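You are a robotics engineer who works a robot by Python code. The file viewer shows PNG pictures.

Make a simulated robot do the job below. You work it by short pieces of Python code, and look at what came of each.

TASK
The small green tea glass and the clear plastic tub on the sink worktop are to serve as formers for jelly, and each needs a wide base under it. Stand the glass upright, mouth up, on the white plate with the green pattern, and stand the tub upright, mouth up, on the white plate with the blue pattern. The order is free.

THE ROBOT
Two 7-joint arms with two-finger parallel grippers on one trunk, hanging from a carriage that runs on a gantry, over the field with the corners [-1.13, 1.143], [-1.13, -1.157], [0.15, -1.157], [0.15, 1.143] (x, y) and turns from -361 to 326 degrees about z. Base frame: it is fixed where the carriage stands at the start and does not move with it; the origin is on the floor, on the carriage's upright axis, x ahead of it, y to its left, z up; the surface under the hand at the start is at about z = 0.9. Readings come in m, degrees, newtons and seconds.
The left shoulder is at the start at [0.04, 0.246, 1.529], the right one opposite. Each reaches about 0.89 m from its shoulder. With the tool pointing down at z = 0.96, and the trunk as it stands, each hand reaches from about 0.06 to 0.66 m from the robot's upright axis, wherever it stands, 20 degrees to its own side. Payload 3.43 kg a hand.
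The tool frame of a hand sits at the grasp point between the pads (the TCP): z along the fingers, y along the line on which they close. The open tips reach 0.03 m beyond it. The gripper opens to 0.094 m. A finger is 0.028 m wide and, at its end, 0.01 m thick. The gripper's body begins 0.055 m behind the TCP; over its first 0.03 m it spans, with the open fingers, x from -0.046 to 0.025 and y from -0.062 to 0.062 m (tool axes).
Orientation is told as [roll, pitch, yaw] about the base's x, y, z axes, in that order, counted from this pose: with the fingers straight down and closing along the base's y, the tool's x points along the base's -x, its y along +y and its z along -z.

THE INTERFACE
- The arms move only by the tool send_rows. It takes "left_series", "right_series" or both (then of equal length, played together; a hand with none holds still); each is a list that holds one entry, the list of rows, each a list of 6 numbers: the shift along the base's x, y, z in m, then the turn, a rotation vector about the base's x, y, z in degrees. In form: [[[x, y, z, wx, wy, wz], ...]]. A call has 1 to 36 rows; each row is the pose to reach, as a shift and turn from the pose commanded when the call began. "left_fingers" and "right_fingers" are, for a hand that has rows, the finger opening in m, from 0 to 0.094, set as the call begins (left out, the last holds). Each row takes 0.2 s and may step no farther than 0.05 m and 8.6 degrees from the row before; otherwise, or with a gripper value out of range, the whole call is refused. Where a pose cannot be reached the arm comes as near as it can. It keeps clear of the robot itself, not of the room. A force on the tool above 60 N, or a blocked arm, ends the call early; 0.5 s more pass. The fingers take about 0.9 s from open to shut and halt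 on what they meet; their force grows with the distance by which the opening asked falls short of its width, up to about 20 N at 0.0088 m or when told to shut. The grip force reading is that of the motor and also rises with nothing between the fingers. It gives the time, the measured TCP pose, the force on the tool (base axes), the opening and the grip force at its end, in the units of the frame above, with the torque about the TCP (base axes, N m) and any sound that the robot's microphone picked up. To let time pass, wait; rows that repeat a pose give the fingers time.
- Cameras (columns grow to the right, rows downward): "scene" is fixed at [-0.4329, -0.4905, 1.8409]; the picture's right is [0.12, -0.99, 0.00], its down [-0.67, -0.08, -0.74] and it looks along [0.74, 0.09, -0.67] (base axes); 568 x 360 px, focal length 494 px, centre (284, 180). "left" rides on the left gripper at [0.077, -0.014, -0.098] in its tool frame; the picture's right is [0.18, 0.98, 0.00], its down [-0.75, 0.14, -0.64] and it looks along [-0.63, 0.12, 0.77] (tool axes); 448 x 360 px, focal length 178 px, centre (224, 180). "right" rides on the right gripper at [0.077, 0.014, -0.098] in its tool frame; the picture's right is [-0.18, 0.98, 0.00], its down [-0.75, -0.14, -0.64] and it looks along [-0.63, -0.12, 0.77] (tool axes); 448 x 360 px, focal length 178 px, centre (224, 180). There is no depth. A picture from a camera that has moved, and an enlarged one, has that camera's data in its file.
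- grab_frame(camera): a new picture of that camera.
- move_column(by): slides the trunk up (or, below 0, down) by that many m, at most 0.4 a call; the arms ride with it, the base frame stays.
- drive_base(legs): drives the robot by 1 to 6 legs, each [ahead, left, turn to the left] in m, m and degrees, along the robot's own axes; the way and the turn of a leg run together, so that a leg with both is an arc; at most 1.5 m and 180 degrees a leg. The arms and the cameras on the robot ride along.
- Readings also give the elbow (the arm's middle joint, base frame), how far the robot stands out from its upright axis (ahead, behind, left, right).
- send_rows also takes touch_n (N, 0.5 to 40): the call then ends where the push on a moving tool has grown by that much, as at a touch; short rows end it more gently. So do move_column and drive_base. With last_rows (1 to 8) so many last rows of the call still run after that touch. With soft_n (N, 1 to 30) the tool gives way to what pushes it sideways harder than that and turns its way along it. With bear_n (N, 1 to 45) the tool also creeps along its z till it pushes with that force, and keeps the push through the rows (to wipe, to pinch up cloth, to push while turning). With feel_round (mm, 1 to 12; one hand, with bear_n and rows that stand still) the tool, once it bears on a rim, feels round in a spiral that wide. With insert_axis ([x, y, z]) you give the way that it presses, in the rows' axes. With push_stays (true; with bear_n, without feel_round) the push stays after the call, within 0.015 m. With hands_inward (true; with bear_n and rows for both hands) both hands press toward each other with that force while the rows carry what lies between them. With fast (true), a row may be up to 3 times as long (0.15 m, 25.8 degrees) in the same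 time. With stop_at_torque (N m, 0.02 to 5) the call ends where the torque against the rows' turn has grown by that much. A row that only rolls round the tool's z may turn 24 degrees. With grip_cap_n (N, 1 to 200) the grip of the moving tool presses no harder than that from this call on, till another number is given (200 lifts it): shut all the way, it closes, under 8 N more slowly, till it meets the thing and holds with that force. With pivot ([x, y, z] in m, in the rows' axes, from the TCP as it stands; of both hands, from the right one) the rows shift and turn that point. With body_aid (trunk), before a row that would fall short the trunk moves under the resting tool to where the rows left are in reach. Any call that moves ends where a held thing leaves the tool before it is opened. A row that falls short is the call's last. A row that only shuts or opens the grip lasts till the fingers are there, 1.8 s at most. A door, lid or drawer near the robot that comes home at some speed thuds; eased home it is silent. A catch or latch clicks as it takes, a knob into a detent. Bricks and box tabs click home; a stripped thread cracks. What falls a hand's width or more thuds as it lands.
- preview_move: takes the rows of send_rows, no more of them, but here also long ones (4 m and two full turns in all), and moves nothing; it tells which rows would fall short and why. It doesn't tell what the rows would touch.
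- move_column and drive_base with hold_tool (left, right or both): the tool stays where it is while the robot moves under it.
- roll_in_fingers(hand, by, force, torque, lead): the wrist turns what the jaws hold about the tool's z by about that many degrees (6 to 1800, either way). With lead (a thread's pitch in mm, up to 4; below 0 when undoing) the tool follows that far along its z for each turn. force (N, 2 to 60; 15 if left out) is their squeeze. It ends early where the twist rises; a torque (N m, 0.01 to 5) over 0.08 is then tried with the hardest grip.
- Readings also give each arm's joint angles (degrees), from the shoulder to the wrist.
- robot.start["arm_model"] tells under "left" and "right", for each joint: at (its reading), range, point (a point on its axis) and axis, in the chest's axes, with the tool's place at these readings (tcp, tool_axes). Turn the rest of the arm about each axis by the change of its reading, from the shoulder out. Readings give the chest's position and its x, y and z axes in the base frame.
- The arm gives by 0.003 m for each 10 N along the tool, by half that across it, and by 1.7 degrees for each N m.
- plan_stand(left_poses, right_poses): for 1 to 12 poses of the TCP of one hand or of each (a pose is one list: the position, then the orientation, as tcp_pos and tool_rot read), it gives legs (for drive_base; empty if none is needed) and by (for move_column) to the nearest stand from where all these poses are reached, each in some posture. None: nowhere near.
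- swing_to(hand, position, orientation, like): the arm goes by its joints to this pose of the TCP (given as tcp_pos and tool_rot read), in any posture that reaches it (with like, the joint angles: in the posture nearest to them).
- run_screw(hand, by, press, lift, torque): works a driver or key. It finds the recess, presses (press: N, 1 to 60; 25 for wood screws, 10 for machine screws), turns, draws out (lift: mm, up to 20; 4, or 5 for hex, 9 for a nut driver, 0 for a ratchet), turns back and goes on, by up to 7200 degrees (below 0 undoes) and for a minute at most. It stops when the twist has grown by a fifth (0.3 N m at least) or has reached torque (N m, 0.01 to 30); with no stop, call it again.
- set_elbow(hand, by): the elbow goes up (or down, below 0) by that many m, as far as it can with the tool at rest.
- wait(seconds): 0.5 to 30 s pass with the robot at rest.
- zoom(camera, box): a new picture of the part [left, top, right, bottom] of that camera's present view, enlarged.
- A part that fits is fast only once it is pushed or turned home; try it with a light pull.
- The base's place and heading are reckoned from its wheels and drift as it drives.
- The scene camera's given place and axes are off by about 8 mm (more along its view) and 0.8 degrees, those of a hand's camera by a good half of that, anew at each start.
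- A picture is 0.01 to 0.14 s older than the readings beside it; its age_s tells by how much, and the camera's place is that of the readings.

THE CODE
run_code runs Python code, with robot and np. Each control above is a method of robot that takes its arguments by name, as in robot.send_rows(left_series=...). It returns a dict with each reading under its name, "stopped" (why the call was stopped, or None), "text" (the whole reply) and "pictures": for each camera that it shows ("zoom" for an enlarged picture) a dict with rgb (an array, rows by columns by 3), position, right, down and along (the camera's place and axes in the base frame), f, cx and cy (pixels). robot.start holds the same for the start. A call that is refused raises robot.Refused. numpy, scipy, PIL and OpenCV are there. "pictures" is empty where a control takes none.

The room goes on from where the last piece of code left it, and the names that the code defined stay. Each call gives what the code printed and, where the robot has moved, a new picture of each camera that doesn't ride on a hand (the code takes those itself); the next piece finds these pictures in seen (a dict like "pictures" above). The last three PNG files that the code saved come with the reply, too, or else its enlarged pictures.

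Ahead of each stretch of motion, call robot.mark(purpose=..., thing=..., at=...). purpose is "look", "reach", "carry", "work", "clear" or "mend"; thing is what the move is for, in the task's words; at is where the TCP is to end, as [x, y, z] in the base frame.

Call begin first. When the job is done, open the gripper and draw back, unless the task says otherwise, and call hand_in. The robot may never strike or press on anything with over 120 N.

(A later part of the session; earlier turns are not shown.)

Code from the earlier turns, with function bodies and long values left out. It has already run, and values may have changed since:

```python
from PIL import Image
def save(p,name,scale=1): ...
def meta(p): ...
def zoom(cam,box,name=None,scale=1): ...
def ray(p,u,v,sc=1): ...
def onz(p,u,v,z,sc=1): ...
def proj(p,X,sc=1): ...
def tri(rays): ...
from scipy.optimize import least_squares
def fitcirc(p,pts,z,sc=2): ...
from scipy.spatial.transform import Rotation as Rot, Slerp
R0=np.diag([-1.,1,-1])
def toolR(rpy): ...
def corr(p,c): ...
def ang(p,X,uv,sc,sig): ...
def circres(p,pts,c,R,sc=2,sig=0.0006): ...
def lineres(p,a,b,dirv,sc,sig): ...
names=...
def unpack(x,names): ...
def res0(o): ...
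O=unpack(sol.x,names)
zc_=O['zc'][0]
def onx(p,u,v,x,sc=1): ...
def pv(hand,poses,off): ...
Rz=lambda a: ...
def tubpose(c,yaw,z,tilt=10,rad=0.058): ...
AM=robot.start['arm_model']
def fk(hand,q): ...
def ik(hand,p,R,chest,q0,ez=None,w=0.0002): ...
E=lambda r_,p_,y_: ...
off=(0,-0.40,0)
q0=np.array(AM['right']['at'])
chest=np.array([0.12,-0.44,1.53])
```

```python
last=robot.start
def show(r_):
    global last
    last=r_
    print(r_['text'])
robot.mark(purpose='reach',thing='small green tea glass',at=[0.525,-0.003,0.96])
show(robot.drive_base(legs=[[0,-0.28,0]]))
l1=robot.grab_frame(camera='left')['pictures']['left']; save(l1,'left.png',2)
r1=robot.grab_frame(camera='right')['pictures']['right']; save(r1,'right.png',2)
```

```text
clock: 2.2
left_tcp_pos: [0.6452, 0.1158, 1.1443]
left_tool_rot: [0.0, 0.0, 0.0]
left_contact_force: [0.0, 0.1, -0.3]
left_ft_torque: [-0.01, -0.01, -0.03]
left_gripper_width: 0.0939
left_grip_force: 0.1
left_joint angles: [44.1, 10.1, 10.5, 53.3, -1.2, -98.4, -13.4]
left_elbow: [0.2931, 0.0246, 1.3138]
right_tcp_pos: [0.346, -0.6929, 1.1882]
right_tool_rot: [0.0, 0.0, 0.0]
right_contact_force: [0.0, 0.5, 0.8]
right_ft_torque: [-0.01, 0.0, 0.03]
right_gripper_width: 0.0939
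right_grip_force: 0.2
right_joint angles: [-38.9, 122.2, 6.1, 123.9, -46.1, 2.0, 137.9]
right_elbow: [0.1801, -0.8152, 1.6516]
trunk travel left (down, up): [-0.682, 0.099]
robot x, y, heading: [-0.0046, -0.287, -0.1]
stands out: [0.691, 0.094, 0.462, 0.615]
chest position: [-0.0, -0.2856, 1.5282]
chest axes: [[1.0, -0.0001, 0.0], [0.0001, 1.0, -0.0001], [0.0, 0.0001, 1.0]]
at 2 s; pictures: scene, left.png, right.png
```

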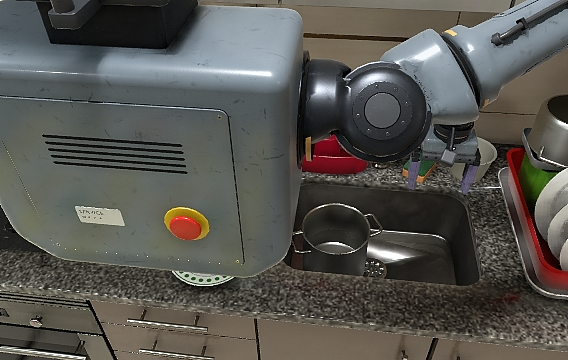

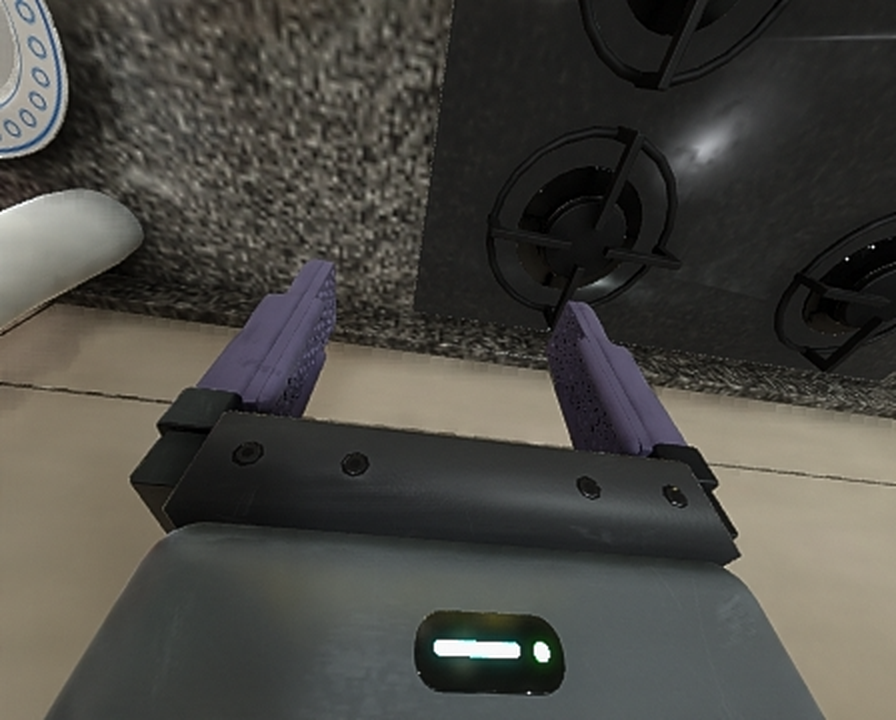

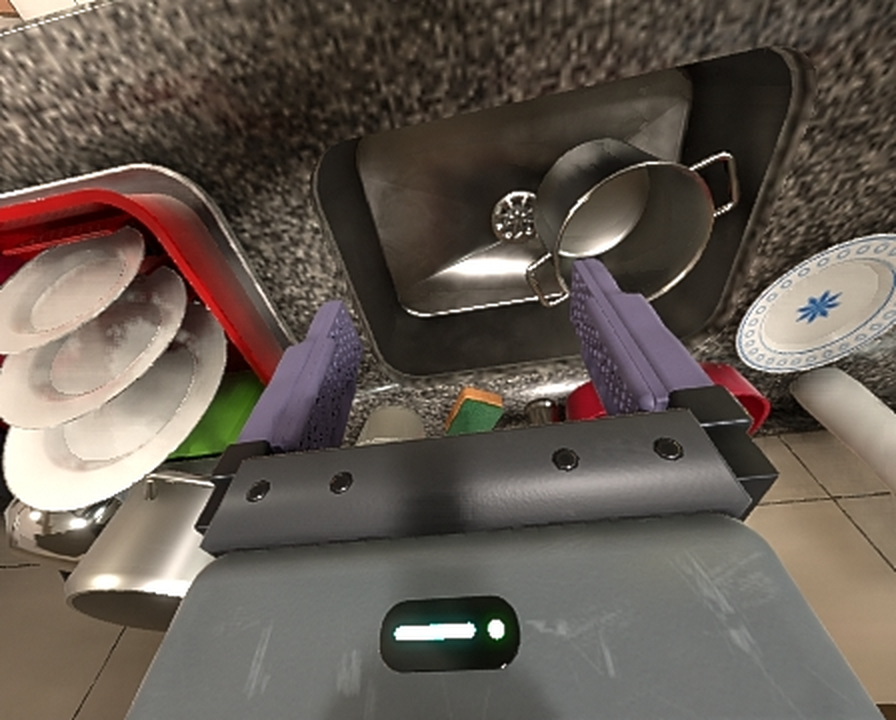

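```python
from scipy.interpolate import PchipInterpolator, CubicSpline
def cur(hand): return np.array(last[hand+'_tcp_pos']),Rot.from_euler('xyz',last[hand+'_tool_rot'],degrees=True)
def mkrows(hand,way,step=0.03,astep=6,nmin=3,hold=0):
    p0,Rc=cur(hand)
    P=np.array([p0]+[np.array(w[0],float) for w in way]);V=np.array([np.zeros(3)]+[(w[1]*Rc.inv()).as_rotvec(degrees=True) for w in way])
    d=np.maximum(np.linalg.norm(np.diff(P,axis=0),axis=1)/step,np.linalg.norm(np.diff(V,axis=0),axis=1)/astep)
    u=np.r_[0,np.cumsum(d)]
    f=PchipInterpolator(u,np.c_[P-p0,V])
    n=int(min(36-hold,max(nmin,np.ceil(u[-1]*1.35))))
    t=np.arange(1,n+1)/n;a=0.25
    sm=np.where(t<a,t**2/(2*a),np.where(t>1-a,1-a-(1-t)**2/(2*a),t-a/2))/(1-a)
    rows=[[float(x) for x in r_] for r_ in f(sm*u[-1])]
    return rows+[rows[-1]]*hold
def go(hand,way,step=0.03,astep=6,nmin=3,hold=0,fingers=None,**kw):
    rows=mkrows(hand,way,step,astep,nmin,hold)
    t=robot.preview_move(**{hand+'_series':[rows]})['text']
    if 'every row' not in t:
        print('NOT SENT',t);return False
    a={hand+'_series':[rows]}
    if fingers is not None:a[hand+'_fingers']=fingers
    show(robot.send_rows(**a,**kw));return last['stopped'] is None
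print('hob corner',onz(corr(l1,O['cl']),415,312,zc_+0.004,2),O['hob'])
print('blue',onz(corr(r1,O['cr']),819,307,O['bp'][2],2),O['bp'])
rb1=zoom('right',[360,105,448,195]);zf1=zoom('scene',[395,115,500,200])
robot.mark(purpose='reach',thing='small green tea glass',at=[0.525,-0.003,0.958])
RG=E(0,-20,0)
go('left',[((0.494,-0.003,1.045),RG)])
l2=robot.grab_frame(camera='left')['pictures']['left']; save(l2,'left.png',2)
u,v=proj(corr(l2,O['cl']),[0.525,-0.003,0.96])[0]
lg=zoom('left',[int(u-75),int(v-60),int(u+75),int(v+60)],'lg.png',2)
```

```text
hob corner [0.7816 0.099  0.8981] [0.7661 0.1027]
blue [ 0.5947 -0.2629  0.9012] [ 0.5913 -0.2645  0.9012  0.9149  0.1009]
None (360, 448, 3) {'position': array([ 0.2681, -0.6792,  1.2866]), 'right': array([ 0.1848,  0.9827, -0.0002]), 'down': array([ 0.7526, -0.1414,  0.6431]), 'along': array([ 0.6321, -0.1189, -0.7658]), 'f': 710.4, 'cx': -448.0, 'cy': 300.0, 'age_s': 0.019}
None (360, 568, 3) {'position': array([-0.4329, -0.4905,  1.8409]), 'right': array([ 0.1197, -0.9928,  0.    ]), 'down': array([-0.6653, -0.0802, -0.7422]), 'along': array([ 0.7369,  0.0888, -0.6701]), 'f': 2094.5, 'cx': -408.5, 'cy': 275.3, 'age_s': 0.103}
clock: 4.6
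left_tcp_pos: [0.4942, -0.0053, 1.0452]
left_tool_rot: [-0.1, -19.8, 0.2]
left_contact_force: [-0.7, 0.4, 0.1]
left_ft_torque: [0.03, 0.0, 0.01]
left_gripper_width: 0.0939
left_grip_force: 0.3
left_joint angles: [0.0, -2.8, 6.9, 100.6, 1.6, -80.6, -8.9]
left_elbow: [0.0709, -0.0509, 1.1914]
right_tcp_pos: [0.346, -0.692, 1.1884]
right_tool_rot: [0.0, 0.0, 0.0]
right_contact_force: [0.7, -0.4, 0.2]
right_ft_torque: [-0.01, 0.0, -0.01]
right_gripper_width: 0.0939
right_grip_force: 0.0
right_joint angles: [-39.0, 122.3, 6.1, 123.9, -46.1, 2.0, 137.9]
right_elbow: [0.1795, -0.817, 1.652]
left joints allow a turn about the tool's z of: [280.0, -90.0]
trunk travel left (down, up): [-0.682, 0.099]
robot x, y, heading: [-0.0022, -0.2865, -0.1]
stands out: [0.517, 0.094, 0.343, 0.615]
chest position: [0.0001, -0.2855, 1.5283]
chest axes: [[1.0, -0.0001, 0.0], [0.0001, 1.0, -0.0001], [0.0, 0.0001, 1.0]]
lg.png (360, 448, 3) {'position': array([ 0.387 , -0.0197,  1.1104]), 'right': array([-0.1764,  0.9823, -0.0631]), 'down': array([0.4911, 0.1433, 0.8592]), 'along': array([ 0.8531,  0.1205, -0.5076]), 'f': 530.4, 'cx': 215.0, 'cy': 332.3, 'age_s': 0.05}
at 5 s; pictures: scene, left.png, lg.png
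```

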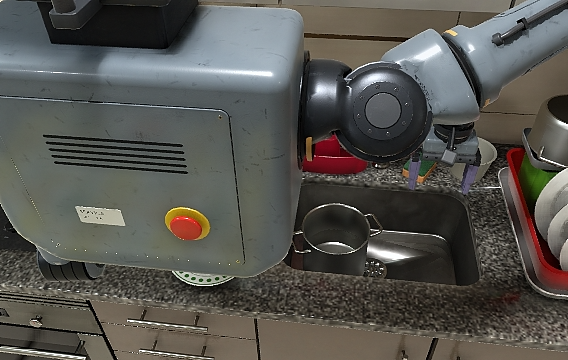

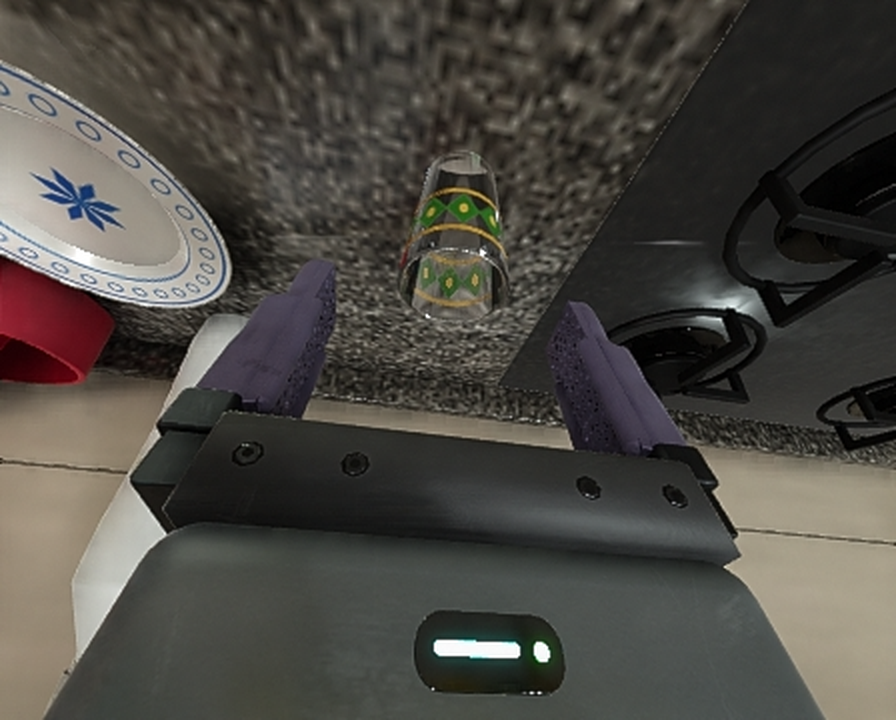

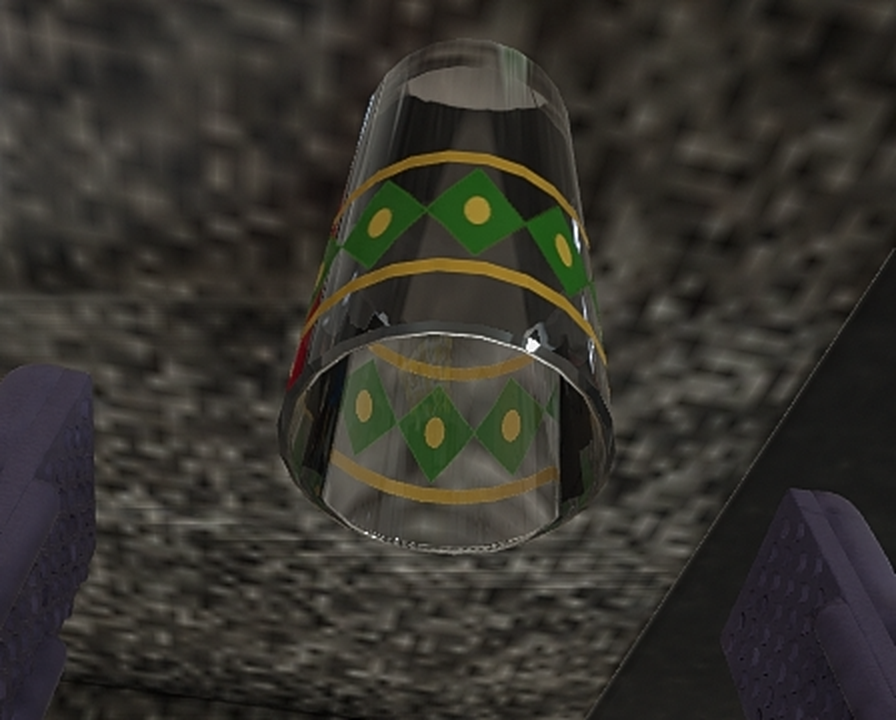

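```python
g_rim_l=[(278,435),(292,388),(340,345),(400,325),(450,321),(510,332),(570,363),(605,405),(616,450),(598,495),(550,534),(470,554),(390,545),(330,515),(290,475)]
g_bot_l=[(380,82),(410,53),(440,42),(470,39),(505,46),(540,66),(565,98)]
LG=corr(lg,O['cl'])
for z in [0.98,0.985,0.99,0.995]: print(z,fitcirc(LG,g_rim_l,z),fitcirc(lg,g_rim_l,z))
for z in [0.89,0.895,0.9,0.905]: print(z,fitcirc(LG,g_bot_l,z),fitcirc(lg,g_bot_l,z))
names2=dict(names);names2['d1']=[0,0]
def sh(p,d):
    q=dict(p);q['position']=np.array(p['position'])+np.r_[d[:2],0];return q
def res1(o):
    Er=res0(o);d=o['d1'];Er+=list(d/0.004)
    cl,cr=o['cl'],o['cr'];g=o['gl'];z0=o['zc'][0]
    Er+=list(circres(sh(corr(lg,cl),d),g_rim_l,g[:3],g[3]))+list(circres(sh(corr(lg,cl),d),g_bot_l,[g[0],g[1],z0+0.001],g[4],sig=0.001))
    H=np.r_[o['hob'],z0+0.004]
    Er+=list(ang(sh(corr(l1,cl),d),H,(415,312),2,3))+list(ang(sh(corr(l2,cl),d),H,(499,384),2,2))
    Er+=list(ang(sh(corr(l2,cl),d),o['bp'][:3],(80,201),2,1.5))+list(ang(sh(corr(r1,cr),d),o['bp'][:3],(819,307),2,1.5))
    return Er
x0=np.concatenate([np.array(v,float) for v in names2.values()])
sol=least_squares(lambda x:res1(unpack(x,names2)),x0,x_scale=0.01,loss='soft_l1')
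O2=unpack(sol.x,names2);print(sol.cost)
for k in O2: print(k,O2[k])
print([(i,round(v,1)) for i,v in enumerate(sol.fun) if abs(v)>2.2])
```

```text
0.98 (array([ 0.5276, -0.0024]), np.float64(0.029760751771533013), np.float64(0.00017342039342036736)) (array([0.5314, 0.0008]), np.float64(0.030262304427347897), np.float64(0.0001478325006163739))
0.985 (array([ 0.5222, -0.0031]), np.float64(0.02861863655725512), np.float64(0.0001667651156467288)) (array([0.5259, 0.    ]), np.float64(0.029101939993789343), np.float64(0.00014216407651299482))
0.99 (array([ 0.5168, -0.0039]), np.float64(0.0274765213429707), np.float64(0.0001601098378730667)) (array([ 0.5204, -0.0007]), np.float64(0.027941575560223107), np.float64(0.00013649565240960799))
0.995 (array([ 0.5113, -0.0047]), np.float64(0.026334406128685508), np.float64(0.00015345456009941943)) (array([ 0.5148, -0.0015]), np.float64(0.026781211126660376), np.float64(0.000130827228306212))
0.89 (array([ 0.5272, -0.0024]), np.float64(0.023659694973382633), np.float64(0.00010225579633632454)) (array([0.531 , 0.0005]), np.float64(0.023737812678411616), np.float64(9.78108281906343e-05))
0.895 (array([ 0.524 , -0.0029]), np.float64(0.023122677321306895), np.float64(9.993483794182569e-05)) (array([ 0.5278, -0.    ]), np.float64(0.023199296056858713), np.float64(9.559188925703873e-05))
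0.9 (array([ 0.5208, -0.0033]), np.float64(0.02258565966922493), np.float64(9.761387954733384e-05)) (array([ 0.5245, -0.0005]), np.float64(0.02266077943528437), np.float64(9.337295032355214e-05))
0.905 (array([ 0.5176, -0.0038]), np.float64(0.02204864201715035), np.float64(9.529292115283255e-05)) (array([ 0.5212, -0.0009]), np.float64(0.022122262813736245), np.float64(9.115401138999163e-05))
47.353609835204374
cs [ 0.0017 -0.0058  0.0081  0.0047 -0.0183  0.0043]
cr [-0.0043 -0.0016 -0.0051 -0.0108  0.0005 -0.    ]
cl [-0.0022 -0.0016 -0.0009  0.0029 -0.0023  0.0043]
tip [0.0135 0.0472 0.0303]
scr [ 0.0234  0.0215  0.0392 -0.0621]
zc [0.8974]
gl [ 0.5219 -0.0041  0.9858  0.0286  0.022 ]
gp [ 0.3204 -0.1979  0.9027  0.9177  0.1003]
bp [ 0.5875 -0.2635  0.9021  0.9159  0.1001]
tb [ 0.7186 -0.8576  0.9749  0.0653  0.0479]
hob [0.7774 0.0997]
d1 [-0.0004 -0.0009]
[(145, np.float64(-2.7)), (165, np.float64(4.7)), (166, np.float64(-13.1))]
at 5 s; pictures: none, as the robot has not moved
```

```python
O=O2;zc_=O['zc'][0]
robot.mark(purpose='reach',thing='small green tea glass',at=[0.528,-0.003,0.96])
ok=go('left',[((0.528,-0.003,0.960),RG)],step=0.022)
if ok and np.linalg.norm(last['left_contact_force'])<4 and np.linalg.norm(cur('left')[0]-[0.528,-0.003,0.96])<0.005:
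    show(robot.send_rows(left_series=[[[0,0,0,0,0,0]]],left_fingers=0.0,grip_cap_n=15))
l3=robot.grab_frame(camera='left')['pictures']['left']; save(l3,'left.png',2)
lg3=zoom('left',[120,60,330,240],'lg.png',2)
```

```text
clock: 6.4
left_tcp_pos: [0.527, -0.0023, 0.959]
left_tool_rot: [-0.1, -20.2, 0.1]
left_contact_force: [-0.6, 0.1, -0.8]
left_ft_torque: [-0.02, -0.01, -0.01]
left_gripper_width: 0.0939
left_grip_force: 0.1
left_joint angles: [6.0, -2.4, 8.1, 80.1, 0.7, -65.7, -9.0]
left_elbow: [0.1062, -0.0491, 1.1946]
right_tcp_pos: [0.3461, -0.6918, 1.1884]
right_tool_rot: [0.0, 0.0, 0.0]
right_contact_force: [-0.1, -1.3, 0.0]
right_ft_torque: [-0.04, 0.04, 0.0]
right_gripper_width: 0.0939
right_grip_force: 0.2
right_joint angles: [-39.0, 122.3, 6.1, 123.9, -46.1, 2.0, 137.9]
right_elbow: [0.1795, -0.817, 1.652]
left joints allow a turn about the tool's z of: [310.0, -40.0]
trunk travel left (down, up): [-0.682, 0.099]
robot x, y, heading: [-0.0022, -0.2865, -0.1]
stands out: [0.55, 0.094, 0.345, 0.615]
chest position: [0.0002, -0.2854, 1.5283]
chest axes: [[1.0, -0.0001, 0.0001], [0.0001, 1.0, 0.0], [-0.0001, 0.0, 1.0]]
clock: 8.3
left_tcp_pos: [0.5265, -0.0022, 0.959]
left_tool_rot: [-0.1, -20.2, 0.0]
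left_contact_force: [-0.4, 0.0, 0.1]
left_mean force: [-0.24, 0.08, -0.01]
left_ft_torque: [-0.04, 0.01, 0.02]
left_gripper_width: 0.0576
left_grip_force: 14.0
left_joint angles: [5.9, -2.4, 8.2, 80.2, 0.5, -65.7, -9.0]
left_elbow: [0.1062, -0.0491, 1.1946]
right_tcp_pos: [0.346, -0.6919, 1.1884]
right_tool_rot: [0.0, 0.0, 0.0]
right_contact_force: [0.2, -0.3, -0.3]
right_mean force: [0.0, -0.02, 0.12]
right_ft_torque: [-0.01, -0.03, 0.01]
right_gripper_width: 0.0939
right_grip_force: 0.1
right_joint angles: [-39.0, 122.3, 6.1, 123.9, -46.1, 2.0, 137.9]
right_elbow: [0.1795, -0.817, 1.652]
left joints allow a turn about the tool's z of: [310.0, -40.0]
trunk travel left (down, up): [-0.682, 0.099]
robot x, y, heading: [-0.0022, -0.2865, -0.1]
stands out: [0.55, 0.094, 0.331, 0.615]
chest position: [0.0001, -0.2855, 1.5283]
chest axes: [[1.0, -0.0001, 0.0], [0.0001, 1.0, 0.0], [0.0, 0.0, 1.0]]
lg.png (360, 448, 3) {'position': array([ 0.4192, -0.017 ,  1.0234]), 'right': array([-0.1725,  0.9828, -0.0659]), 'down': array([0.4839, 0.1429, 0.8634]), 'along': array([ 0.8579,  0.117 , -0.5002]), 'f': 355.2, 'cx': 222.0, 'cy': 240.0, 'age_s': 0.051}
at 8 s; pictures: scene, left.png, lg.png
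```

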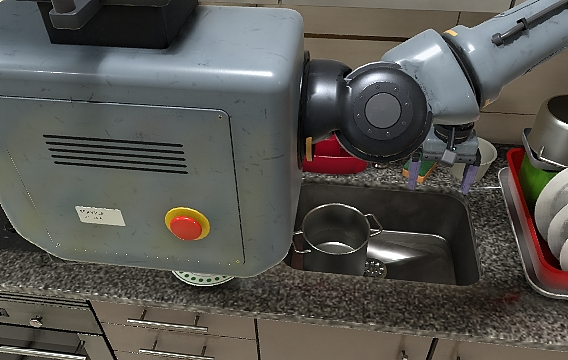

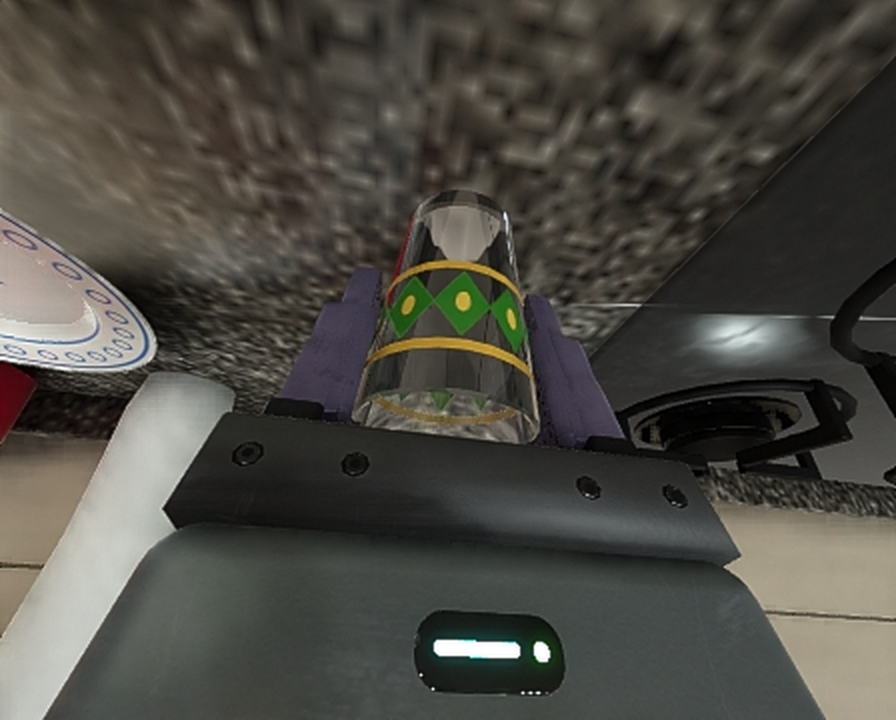

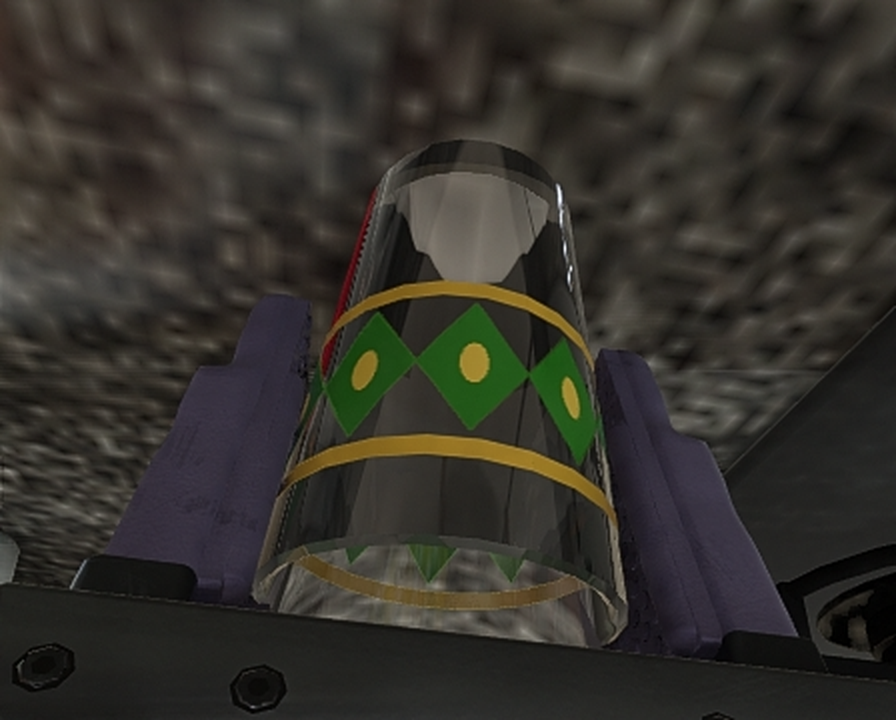

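```python
def pvn(hand,poses):
    p0,Rc=cur(hand)
    rows=[[float(x) for x in np.r_[np.array(p)-p0,(R*Rc.inv()).as_rotvec(degrees=True)]] for p,R in poses]
    return robot.preview_move(**{hand+'_series':[rows]})['text']
choice=None
for yaw in [0,-15,-30]:
    R2=E(0,-20.1,yaw);R1=E(0,-20.1,yaw/2)
    way=[((0.518,-0.010,0.995),RG),((0.43,-0.095,1.02),R1),((0.338,-0.185,1.005),R2),((0.325,-0.197,0.982),R2)]
    t=pvn('left',way+[((0.325,-0.197,0.96),R2),((0.305,-0.195,1.045),R2),((0.33,0.0,1.09),RG),((0.34,0.15,1.1),RG)])
    print(yaw,t)
    if choice is None and 'every row' in t: choice=(way,R2)
if choice:
    robot.mark(purpose='carry',thing='small green tea glass',at=[0.325,-0.197,0.964])
    go('left',choice[0],step=0.03)
    l4=robot.grab_frame(camera='left')['pictures']['left']; save(l4,'left.png',2)
    lg4=zoom('left',[120,60,330,240],'lg.png',2)
```

```text
0 every row is in reach
-15 every row is in reach
-30 every row is in reach
clock: 10.7
left_tcp_pos: [0.4309, -0.0947, 1.0195]
left_tool_rot: [0.2, -19.9, -0.2]
left_contact_force: [-0.5, 0.2, -0.4]
left_ft_torque: [0.01, 0.0, 0.02]
left_gripper_width: 0.0251
left_grip_force: 0.0
left_joint angles: [-9.8, 4.4, -14.4, 106.7, 14.9, -76.4, 0.0]
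left_elbow: [0.0142, -0.0192, 1.1892]
right_tcp_pos: [0.3463, -0.6919, 1.1885]
right_tool_rot: [0.0, 0.0, 0.0]
right_contact_force: [-0.5, -0.2, -1.1]
right_ft_torque: [-0.01, 0.0, 0.0]
right_gripper_width: 0.0939
right_grip_force: 0.0
right_joint angles: [-39.0, 122.3, 6.1, 123.9, -46.1, 2.0, 137.9]
right_elbow: [0.1795, -0.817, 1.652]
left joints allow a turn about the tool's z of: [330.0, -70.0]
trunk travel left (down, up): [-0.682, 0.099]
robot x, y, heading: [-0.0022, -0.2865, -0.1]
stands out: [0.454, 0.094, 0.324, 0.615]
chest position: [0.0002, -0.2855, 1.5283]
chest axes: [[1.0, -0.0001, 0.0002], [0.0001, 1.0, 0.0], [-0.0002, 0.0, 1.0]]
stopped in row 8 (left hand): the held thing left the tool; the commanded pose is now the measured one
lg.png (360, 448, 3) {'position': array([ 0.323 , -0.1088,  1.0852]), 'right': array([-0.1686,  0.9839, -0.0598]), 'down': array([0.4887, 0.1361, 0.8618]), 'along': array([ 0.856 ,  0.1162, -0.5037]), 'f': 355.2, 'cx': 222.0, 'cy': 240.0, 'age_s': 0.039}
at 11 s; pictures: scene, left.png, lg.png
```

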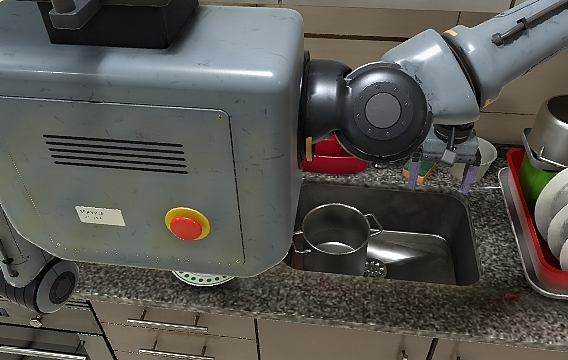

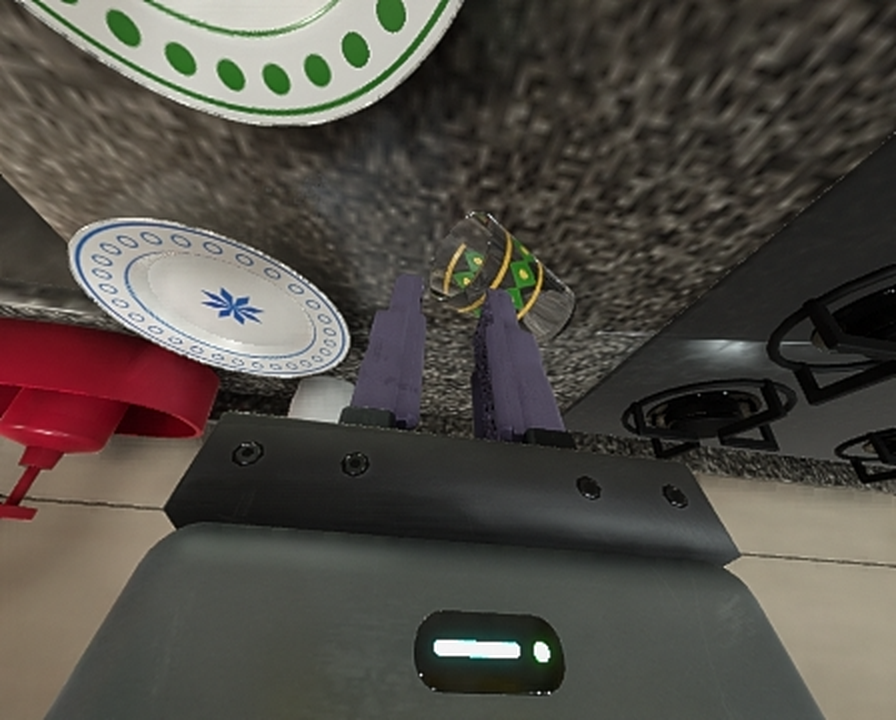

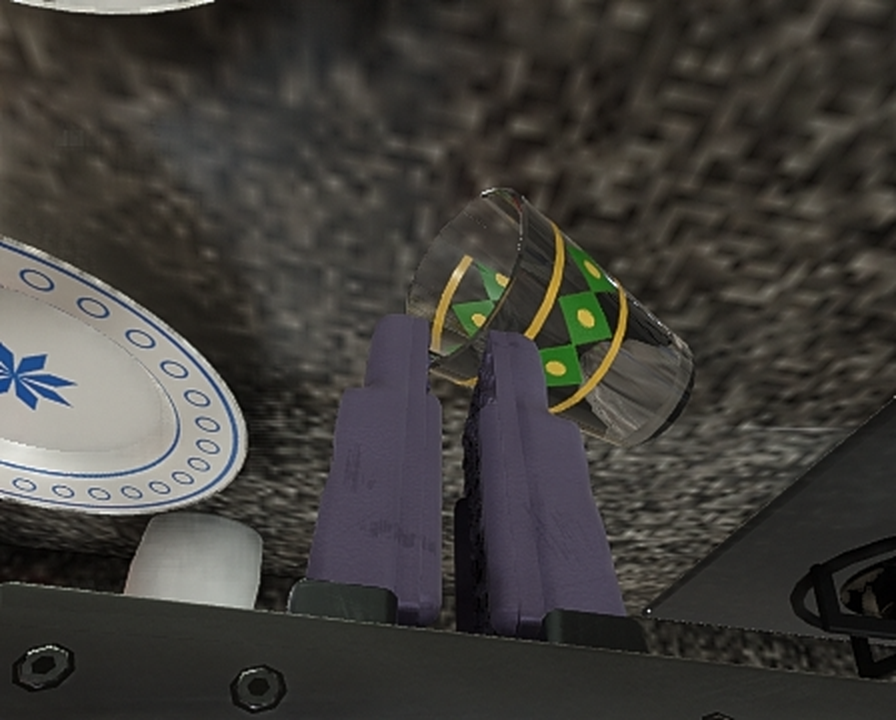

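```python
import time
a_=robot.grab_frame(camera='left');print(a_['text'])
za=zoom('left',[190,80,330,190],'za.png',2)
time.sleep(1.0)
zb=zoom('left',[190,80,330,190],'zb.png',2)
a_=robot.grab_frame(camera='left');print(a_['text']);l5=a_['pictures']['left']; save(l5,'left.png',2)
```

```text
taken
za.png (360, 448, 3) {'position': array([ 0.323 , -0.1088,  1.0852]), 'right': array([-0.1685,  0.9839, -0.0598]), 'down': array([0.4886, 0.136 , 0.8619]), 'along': array([ 0.8561,  0.116 , -0.5036]), 'f': 568.3, 'cx': 108.8, 'cy': 324.0, 'age_s': 0.042}
zb.png (360, 448, 3) {'position': array([ 0.323 , -0.1088,  1.0852]), 'right': array([-0.1685,  0.9839, -0.0598]), 'down': array([0.4886, 0.136 , 0.8619]), 'along': array([ 0.8561,  0.116 , -0.5036]), 'f': 568.3, 'cx': 108.8, 'cy': 324.0, 'age_s': 0.042}
taken
at 12 s; pictures: za.png, zb.png, left.png
```

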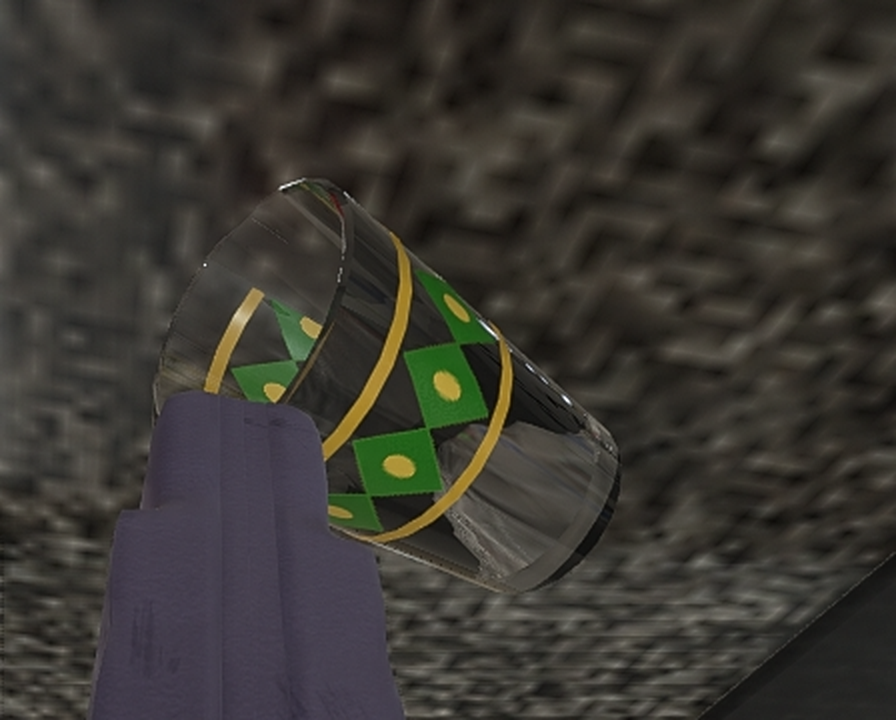

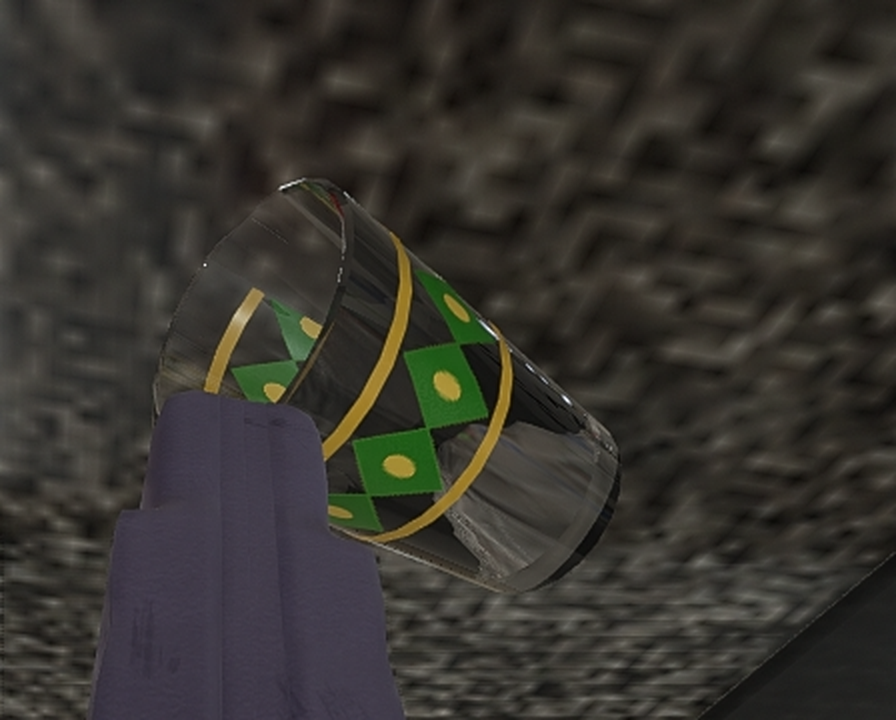

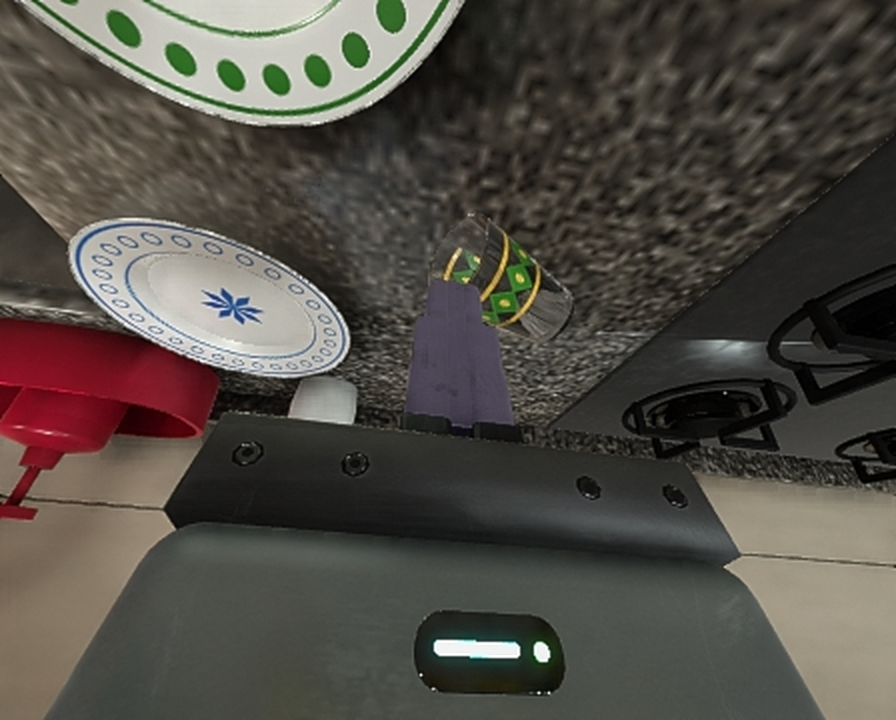

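```python
from PIL import ImageDraw
CL=lambda p:corr(p,O['cl']);CR=lambda p:corr(p,O['cr']);CS=lambda p:corr(p,O['cs'])
GH=0.0885;GR1=0.0286;GR0=0.022
def grad(h): return GR0+(GR1-GR0)*h/GH
def ring(b,ax,h,R,n=360):
    ax=np.array(ax)/np.linalg.norm(ax);e1=np.cross(ax,[0.3,0.1,1] if abs(ax[2])<0.7 else [1,0,0]);e1/=np.linalg.norm(e1);e2=np.cross(ax,e1)
    t=np.linspace(0,2*np.pi,n)[:,None]
    return np.array(b)+ax*h+R*(np.cos(t)*e1+np.sin(t)*e2)
def dcurve(p,X,pts,sc=2):
    U=proj(p,X,sc);A=U[:-1];B=U[1:]-A;out=[]
    for q in np.array(pts,float):
        t=np.clip(((q-A)*B).sum(1)/((B*B).sum(1)+1e-12),0,1);out.append(np.linalg.norm(A+B*t[:,None]-q,axis=1).min())
    return out
def overlay(p,curves,name,sc=2):
    im=Image.fromarray(p['rgb'].astype(np.uint8));im=im.resize((im.width*sc,im.height*sc),Image.LANCZOS);d=ImageDraw.Draw(im)
    for X in curves: d.line([tuple(u) for u in proj(p,X,sc)],fill=(255,0,255),width=1)
    im.save(name)
# band heights from the upright view
b0=np.array([0.5223,-0.0032,zc_]);up=[0,0,1]
hb=[]
for pts in ([(345,212),(400,169),(460,157),(520,173),(570,215)],[(320,313),(380,275),(450,264),(520,280),(580,322),(400,490),(450,497),(510,490)]):
    so=least_squares(lambda x:dcurve(CL(lg),ring(b0,up,x[0],grad(x[0])),pts),[0.055],x_scale=0.01);hb.append(so.x[0]);print('band',so.x,np.round(so.fun,1))
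def fitglass(p,data,x0):
    def f(x):
        ax=np.array(x[3:6]);Er=[100*(np.linalg.norm(ax)-1)]
        for h,pts in data: Er+=dcurve(p,ring(x[:3],ax,h,grad(h)),pts)
        return Er
    so=least_squares(f,x0,x_scale=[.01,.01,.01,.1,.1,.1]);return so.x,np.sqrt(np.mean(so.fun**2))
d3=[(0.001,[(385,178),(420,151),(470,140),(520,153),(555,185)]),(hb[0],[(335,333),(390,299),(460,288),(530,305),(580,345)]),(hb[1],[(295,478),(360,453),(450,444),(540,464),(605,505)]),(GH,[(262,572),(330,541),(430,528),(530,542),(600,577)])]
print('at grasp',fitglass(CL(lg3),d3,np.r_[b0,up]))
dz=[(GH,[(153,385),(170,325),(205,264),(250,213),(305,178),(345,200),(352,250),(340,310),(305,380)]),(hb[1],[(397,240),(405,280),(398,330),(372,395),(335,445),(255,297),(232,335),(213,385)]),(hb[0],[(500,335),(506,380),(495,435),(460,490),(420,523),(385,537)]),(0.001,[(620,470),(615,515),(585,560),(550,583),(520,591)])]
xg,e=fitglass(CL(zb),dz,[0.56,-0.01,0.92,-0.6,-0.8,0.07]);print('lying',xg,e)
overlay(CL(zb),[ring(xg[:3],xg[3:],h,grad(h)) for h in (0,hb[0],hb[1],GH)],'ov.png')
print('blue',onz(CL(l5),232,306,O['bp'][2],2),'green',fitcirc(CL(l5),[(20,2),(100,65),(200,112),(290,125),(370,103),(430,55),(463,2)],O['gp'][3]))
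```

```text
band [0.0442] [1.1 0.1 1.8 0.4 1.9]
band [0.0748] [0.8 1.3 2.1 0.3 0.9 1.7 0.9 0.6]
at grasp (array([ 0.5248, -0.004 ,  0.8956, -0.0008, -0.0032,  1.    ]), np.float64(1.916227060807351))
lying [ 0.5149 -0.0141  0.9207 -0.4945 -0.8666  0.067 ] 1.3898112672691045
blue [ 0.5884 -0.2644  0.9021] green (array([ 0.3212, -0.1984]), np.float64(0.09955885014228748), np.float64(0.0008925880313650955))
at 12 s; pictures: ov.png
```

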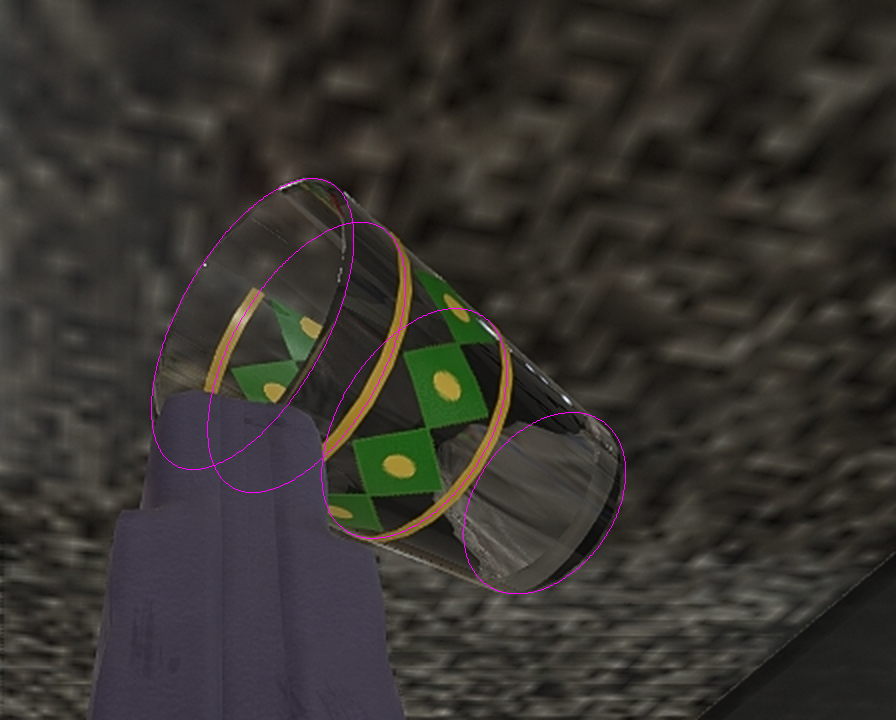

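```python
def lyingplan(xg,th=42,h0=0.032,z0=0.016):
    b=xg[:3];ax=xg[3:]/np.linalg.norm(xg[3:])
    yaw=np.degrees(np.arctan2(-ax[1],-ax[0]));R=E(0,-th,yaw);zt_=R.apply([0,0,-1])
    return b+ax*h0-z0*zt_,R,yaw
for th in [42]:
    Tg,Rg,yaw=lyingplan(xg,th);print(Tg,yaw)
    rel=Rg.inv().apply(xg[:3]-Tg)
    for yf in [60,75,90,105]:
        Rf=E(0,86-th,yf);Tf=np.array([0.321,-0.198,0.903])-Rf.apply(rel)
        Rm=E(0,5,(yaw+yf)/2)
        print(yf,Tf,pvn('left',[((0.475,-0.084,1.0),Rg),(Tg,Rg),(Tg+[0,0,0.015],Rg),(Tg+[-0.02,-0.01,0.04],Rm),((0.42,-0.1,1.0),Rf),(Tf+[0,0,0.035],Rf),(Tf,Rf),(Tf+Rf.apply([0,0,0.09]),Rf),((0.34,0.15,1.1),E(0,10,60))]))
```

```text
[ 0.4938 -0.0511  0.9347] 60.288109129342736
60 [ 0.3265 -0.1885  0.9465] left hand would fall short: row 5, 6, 7, 8, 9 (row 5: the arm would meet the robot's body; short by 0.026 m and 14.0 degrees; another posture of the arm reaches the last pose; with body_aid the robot looks for a place from which the rows are in reach)
75 [ 0.3239 -0.1873  0.9465] left hand would fall short: row 5, 6, 7, 8, 9 (row 5: the arm would meet the robot's body; short by 0.043 m and 25.0 degrees; another posture of the arm reaches the last pose; with body_aid the robot looks for a place from which the rows are in reach)
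90 [ 0.321  -0.187   0.9465] left hand would fall short: row 5, 6, 7, 8, 9 (row 5: the arm would meet the robot's body; short by 0.052 m and 33.0 degrees; another posture of the arm reaches the last pose; with body_aid the robot looks for a place from which the rows are in reach)
105 [ 0.3181 -0.1873  0.9465] left hand would fall short: row 5, 6, 7, 8, 9 (row 5: the arm would meet the robot's body; short by 0.045 m and 30.0 degrees; another posture of the arm reaches the last pose; with body_aid the robot looks for a place from which the rows are in reach)
at 12 s; pictures: scene
```

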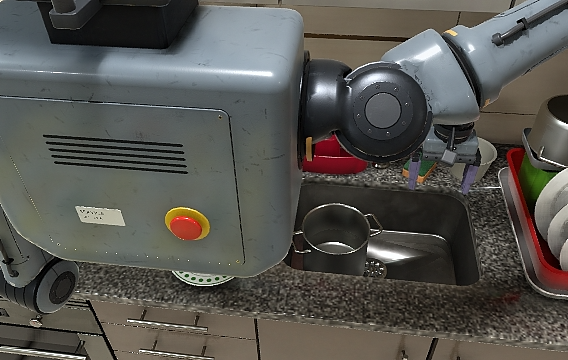

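```python
chest=np.array(last['chest position'])
for th in [42,46]:
    Tg,Rg,yaw=lyingplan(xg,th)
    rel=Rg.inv().apply(xg[:3]-Tg)
    q,e,pts=ik('left',Tg,Rg,chest,np.array(last['left_joint angles']));print('grasp',q.round(0),pts[3],pts[4])
    for yf in [115,125,135,150,165]:
        Rf=E(0,86-th,yf);Tf=np.array([0.321,-0.198,0.903])-Rf.apply(rel)
        Rm=Slerp([0,1],Rot.concatenate([Rg,Rf]))(0.5)
        q2,e,pts=ik('left',Tf,Rf,chest,np.array([-10,15,-20,100,0,-70,100.]))
        print(th,yf,q2.round(0),Rm.apply([0,0,-1]).round(2),pvn('left',[((0.475,-0.084,1.0),Rg),(Tg,Rg),(Tg+[0,0,0.015],Rg),((0.46,-0.08,0.98),Rm),((0.40,-0.13,0.99),Rf),(Tf+[0,0,0.03],Rf),(Tf,Rf),(Tf+Rf.apply([0,0,0.09]),Rf),((0.34,0.15,1.08),E(0,20,150))])[:190])
```

```text
grasp [ 13.  -9. -24.  56.  68. -41.  25.] [ 0.1438 -0.1018  1.2103] [ 0.3751 -0.2148  1.0885]
42 115 [-20.   3.   3.  95. -57. -36. 165.] [ 0.19 -0.03 -0.98] left hand would fall short: row 8, 9 (row 8: joint 5, 7 at its end (1 is at the shoulder); short by 0.009 m and 0.0 degrees; another posture of the arm reaches the last pose; with body_aid t
42 125 [-25.  -2.   5.  99. -48. -36. 162.] [ 0.23 -0.01 -0.97] left hand would fall short: row 9 (row 9: the arm would meet the robot's body; short by 0.291 m and 41.0 degrees; another posture of the arm reaches the last pose; with body_aid the robot lo
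42 135 [-30.  -7.   4. 102. -37. -35. 159.] [ 0.26  0.02 -0.97] left hand would fall short: row 9 (row 9: the arm would meet the robot's body; short by 0.285 m and 33.0 degrees; another posture of the arm reaches the last pose; with body_aid the robot lo
42 150 [-35. -12.  -1. 104. -19. -31. 156.] [ 0.31  0.07 -0.95] left hand would fall short: row 9 (row 9: the arm would meet the robot's body; short by 0.267 m and 25.0 degrees; another posture of the arm reaches the last pose; with body_aid the robot lo
42 165 [-38. -16.  -6. 103.  -2. -25. 155.] [ 0.35  0.13 -0.93] left hand would fall short: row 9 (row 9: the arm would meet the robot's body; short by 0.245 m and 25.0 degrees; another posture of the arm reaches the last pose; with body_aid the robot lo
grasp [ 14. -10. -24.  52.  69. -36.  27.] [ 0.1471 -0.1086  1.2128] [ 0.3708 -0.2243  1.0798]
46 115 [-20.  -1.   5.  97. -58. -43. 163.] [ 0.19  0.04 -0.98] left hand would fall short: row 5, 8, 9 (row 5: the arm would meet the robot's body; short by 0.038 m and 26.0 degrees; another posture of the arm reaches the last pose; with body_aid the ro
46 125 [-25.  -7.   7. 100. -48. -44. 158.] [ 0.22  0.06 -0.97] left hand would fall short: row 5, 9 (row 5: the arm would meet the robot's body; short by 0.027 m and 19.0 degrees; another posture of the arm reaches the last pose; with body_aid the robot
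46 135 [-30. -11.   5. 103. -36. -42. 155.] [ 0.25  0.09 -0.96] left hand would fall short: row 9 (row 9: the arm would meet the robot's body; short by 0.295 m and 29.0 degrees; another posture of the arm reaches the last pose; with body_aid the robot lo
46 150 [-35. -14.  -0. 105. -17. -37. 153.] [ 0.29  0.13 -0.95] left hand would fall short: row 9 (row 9: the arm would meet the robot's body; short by 0.272 m and 22.0 degrees; another posture of the arm reaches the last pose; with body_aid the robot lo
46 165 [-37. -17.  -7. 105.   1. -30. 153.] [ 0.32  0.19 -0.93] left hand would fall short: row 9 (row 9: the arm would meet the robot's body; short by 0.246 m and 21.0 degrees; another posture of the arm reaches the last pose; with body_aid the robot lo
at 12 s; pictures: scene
```

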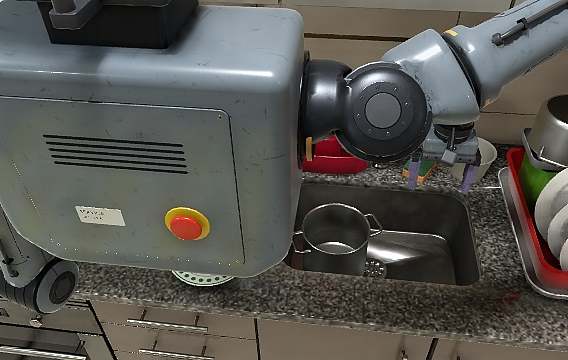

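```python
Tg,Rg,yaw=lyingplan(xg,42)
robot.mark(purpose='mend',thing='small green tea glass',at=[float(v) for v in Tg])
go('left',[((0.474,-0.086,0.997),Rg)],astep=7.5,fingers=0.094,grip_cap_n=200)
l6=robot.grab_frame(camera='left')['pictures']['left']; save(l6,'left.png',2)
u,v=proj(CL(l6),xg[:3]+0.055*xg[3:])[0]
z6=zoom('left',[int(u-75),int(v-60),int(u+75),int(v+60)],'lg.png',2)
overlay(CL(z6),[ring(xg[:3],xg[3:],h,grad(h)) for h in (0,hb[0],hb[1],GH)],'ov.png')
```

```text
clock: 14.7
left_tcp_pos: [0.4731, -0.0849, 0.9981]
left_tool_rot: [-0.2, -42.0, 60.3]
left_contact_force: [0.1, -0.5, 0.2]
left_ft_torque: [0.01, -0.01, 0.03]
left_gripper_width: 0.0937
left_grip_force: 0.0
left_joint angles: [33.7, 16.2, -87.5, 71.2, 81.3, -97.0, 53.3]
left_elbow: [0.2264, 0.0257, 1.2497]
right_tcp_pos: [0.3458, -0.6919, 1.1885]
right_tool_rot: [0.0, 0.0, 0.0]
right_contact_force: [0.9, 0.0, 0.1]
right_ft_torque: [0.01, -0.02, 0.0]
right_gripper_width: 0.0939
right_grip_force: 0.0
right_joint angles: [-38.8, 122.2, 6.0, 124.0, -46.2, 2.0, 137.9]
right_elbow: [0.1796, -0.817, 1.6514]
left joints allow a turn about the tool's z of: [360.0, -120.0]
trunk travel left (down, up): [-0.682, 0.099]
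robot x, y, heading: [-0.0022, -0.2864, -0.1]
stands out: [0.536, 0.094, 0.382, 0.615]
chest position: [-0.0018, -0.2857, 1.5298]
chest axes: [[1.0, -0.0001, -0.0001], [0.0001, 1.0, 0.0], [0.0001, 0.0, 1.0]]
lg.png (360, 448, 3) {'position': array([ 0.4229, -0.1993,  1.0194]), 'right': array([-0.9211,  0.3688, -0.1253]), 'down': array([-0.0593,  0.1849,  0.981 ]), 'along': array([ 0.3849,  0.911 , -0.1484]), 'f': 530.4, 'cx': 209.1, 'cy': 404.0, 'age_s': 0.036}
at 15 s; pictures: scene, left.png, lg.png, ov.png
```

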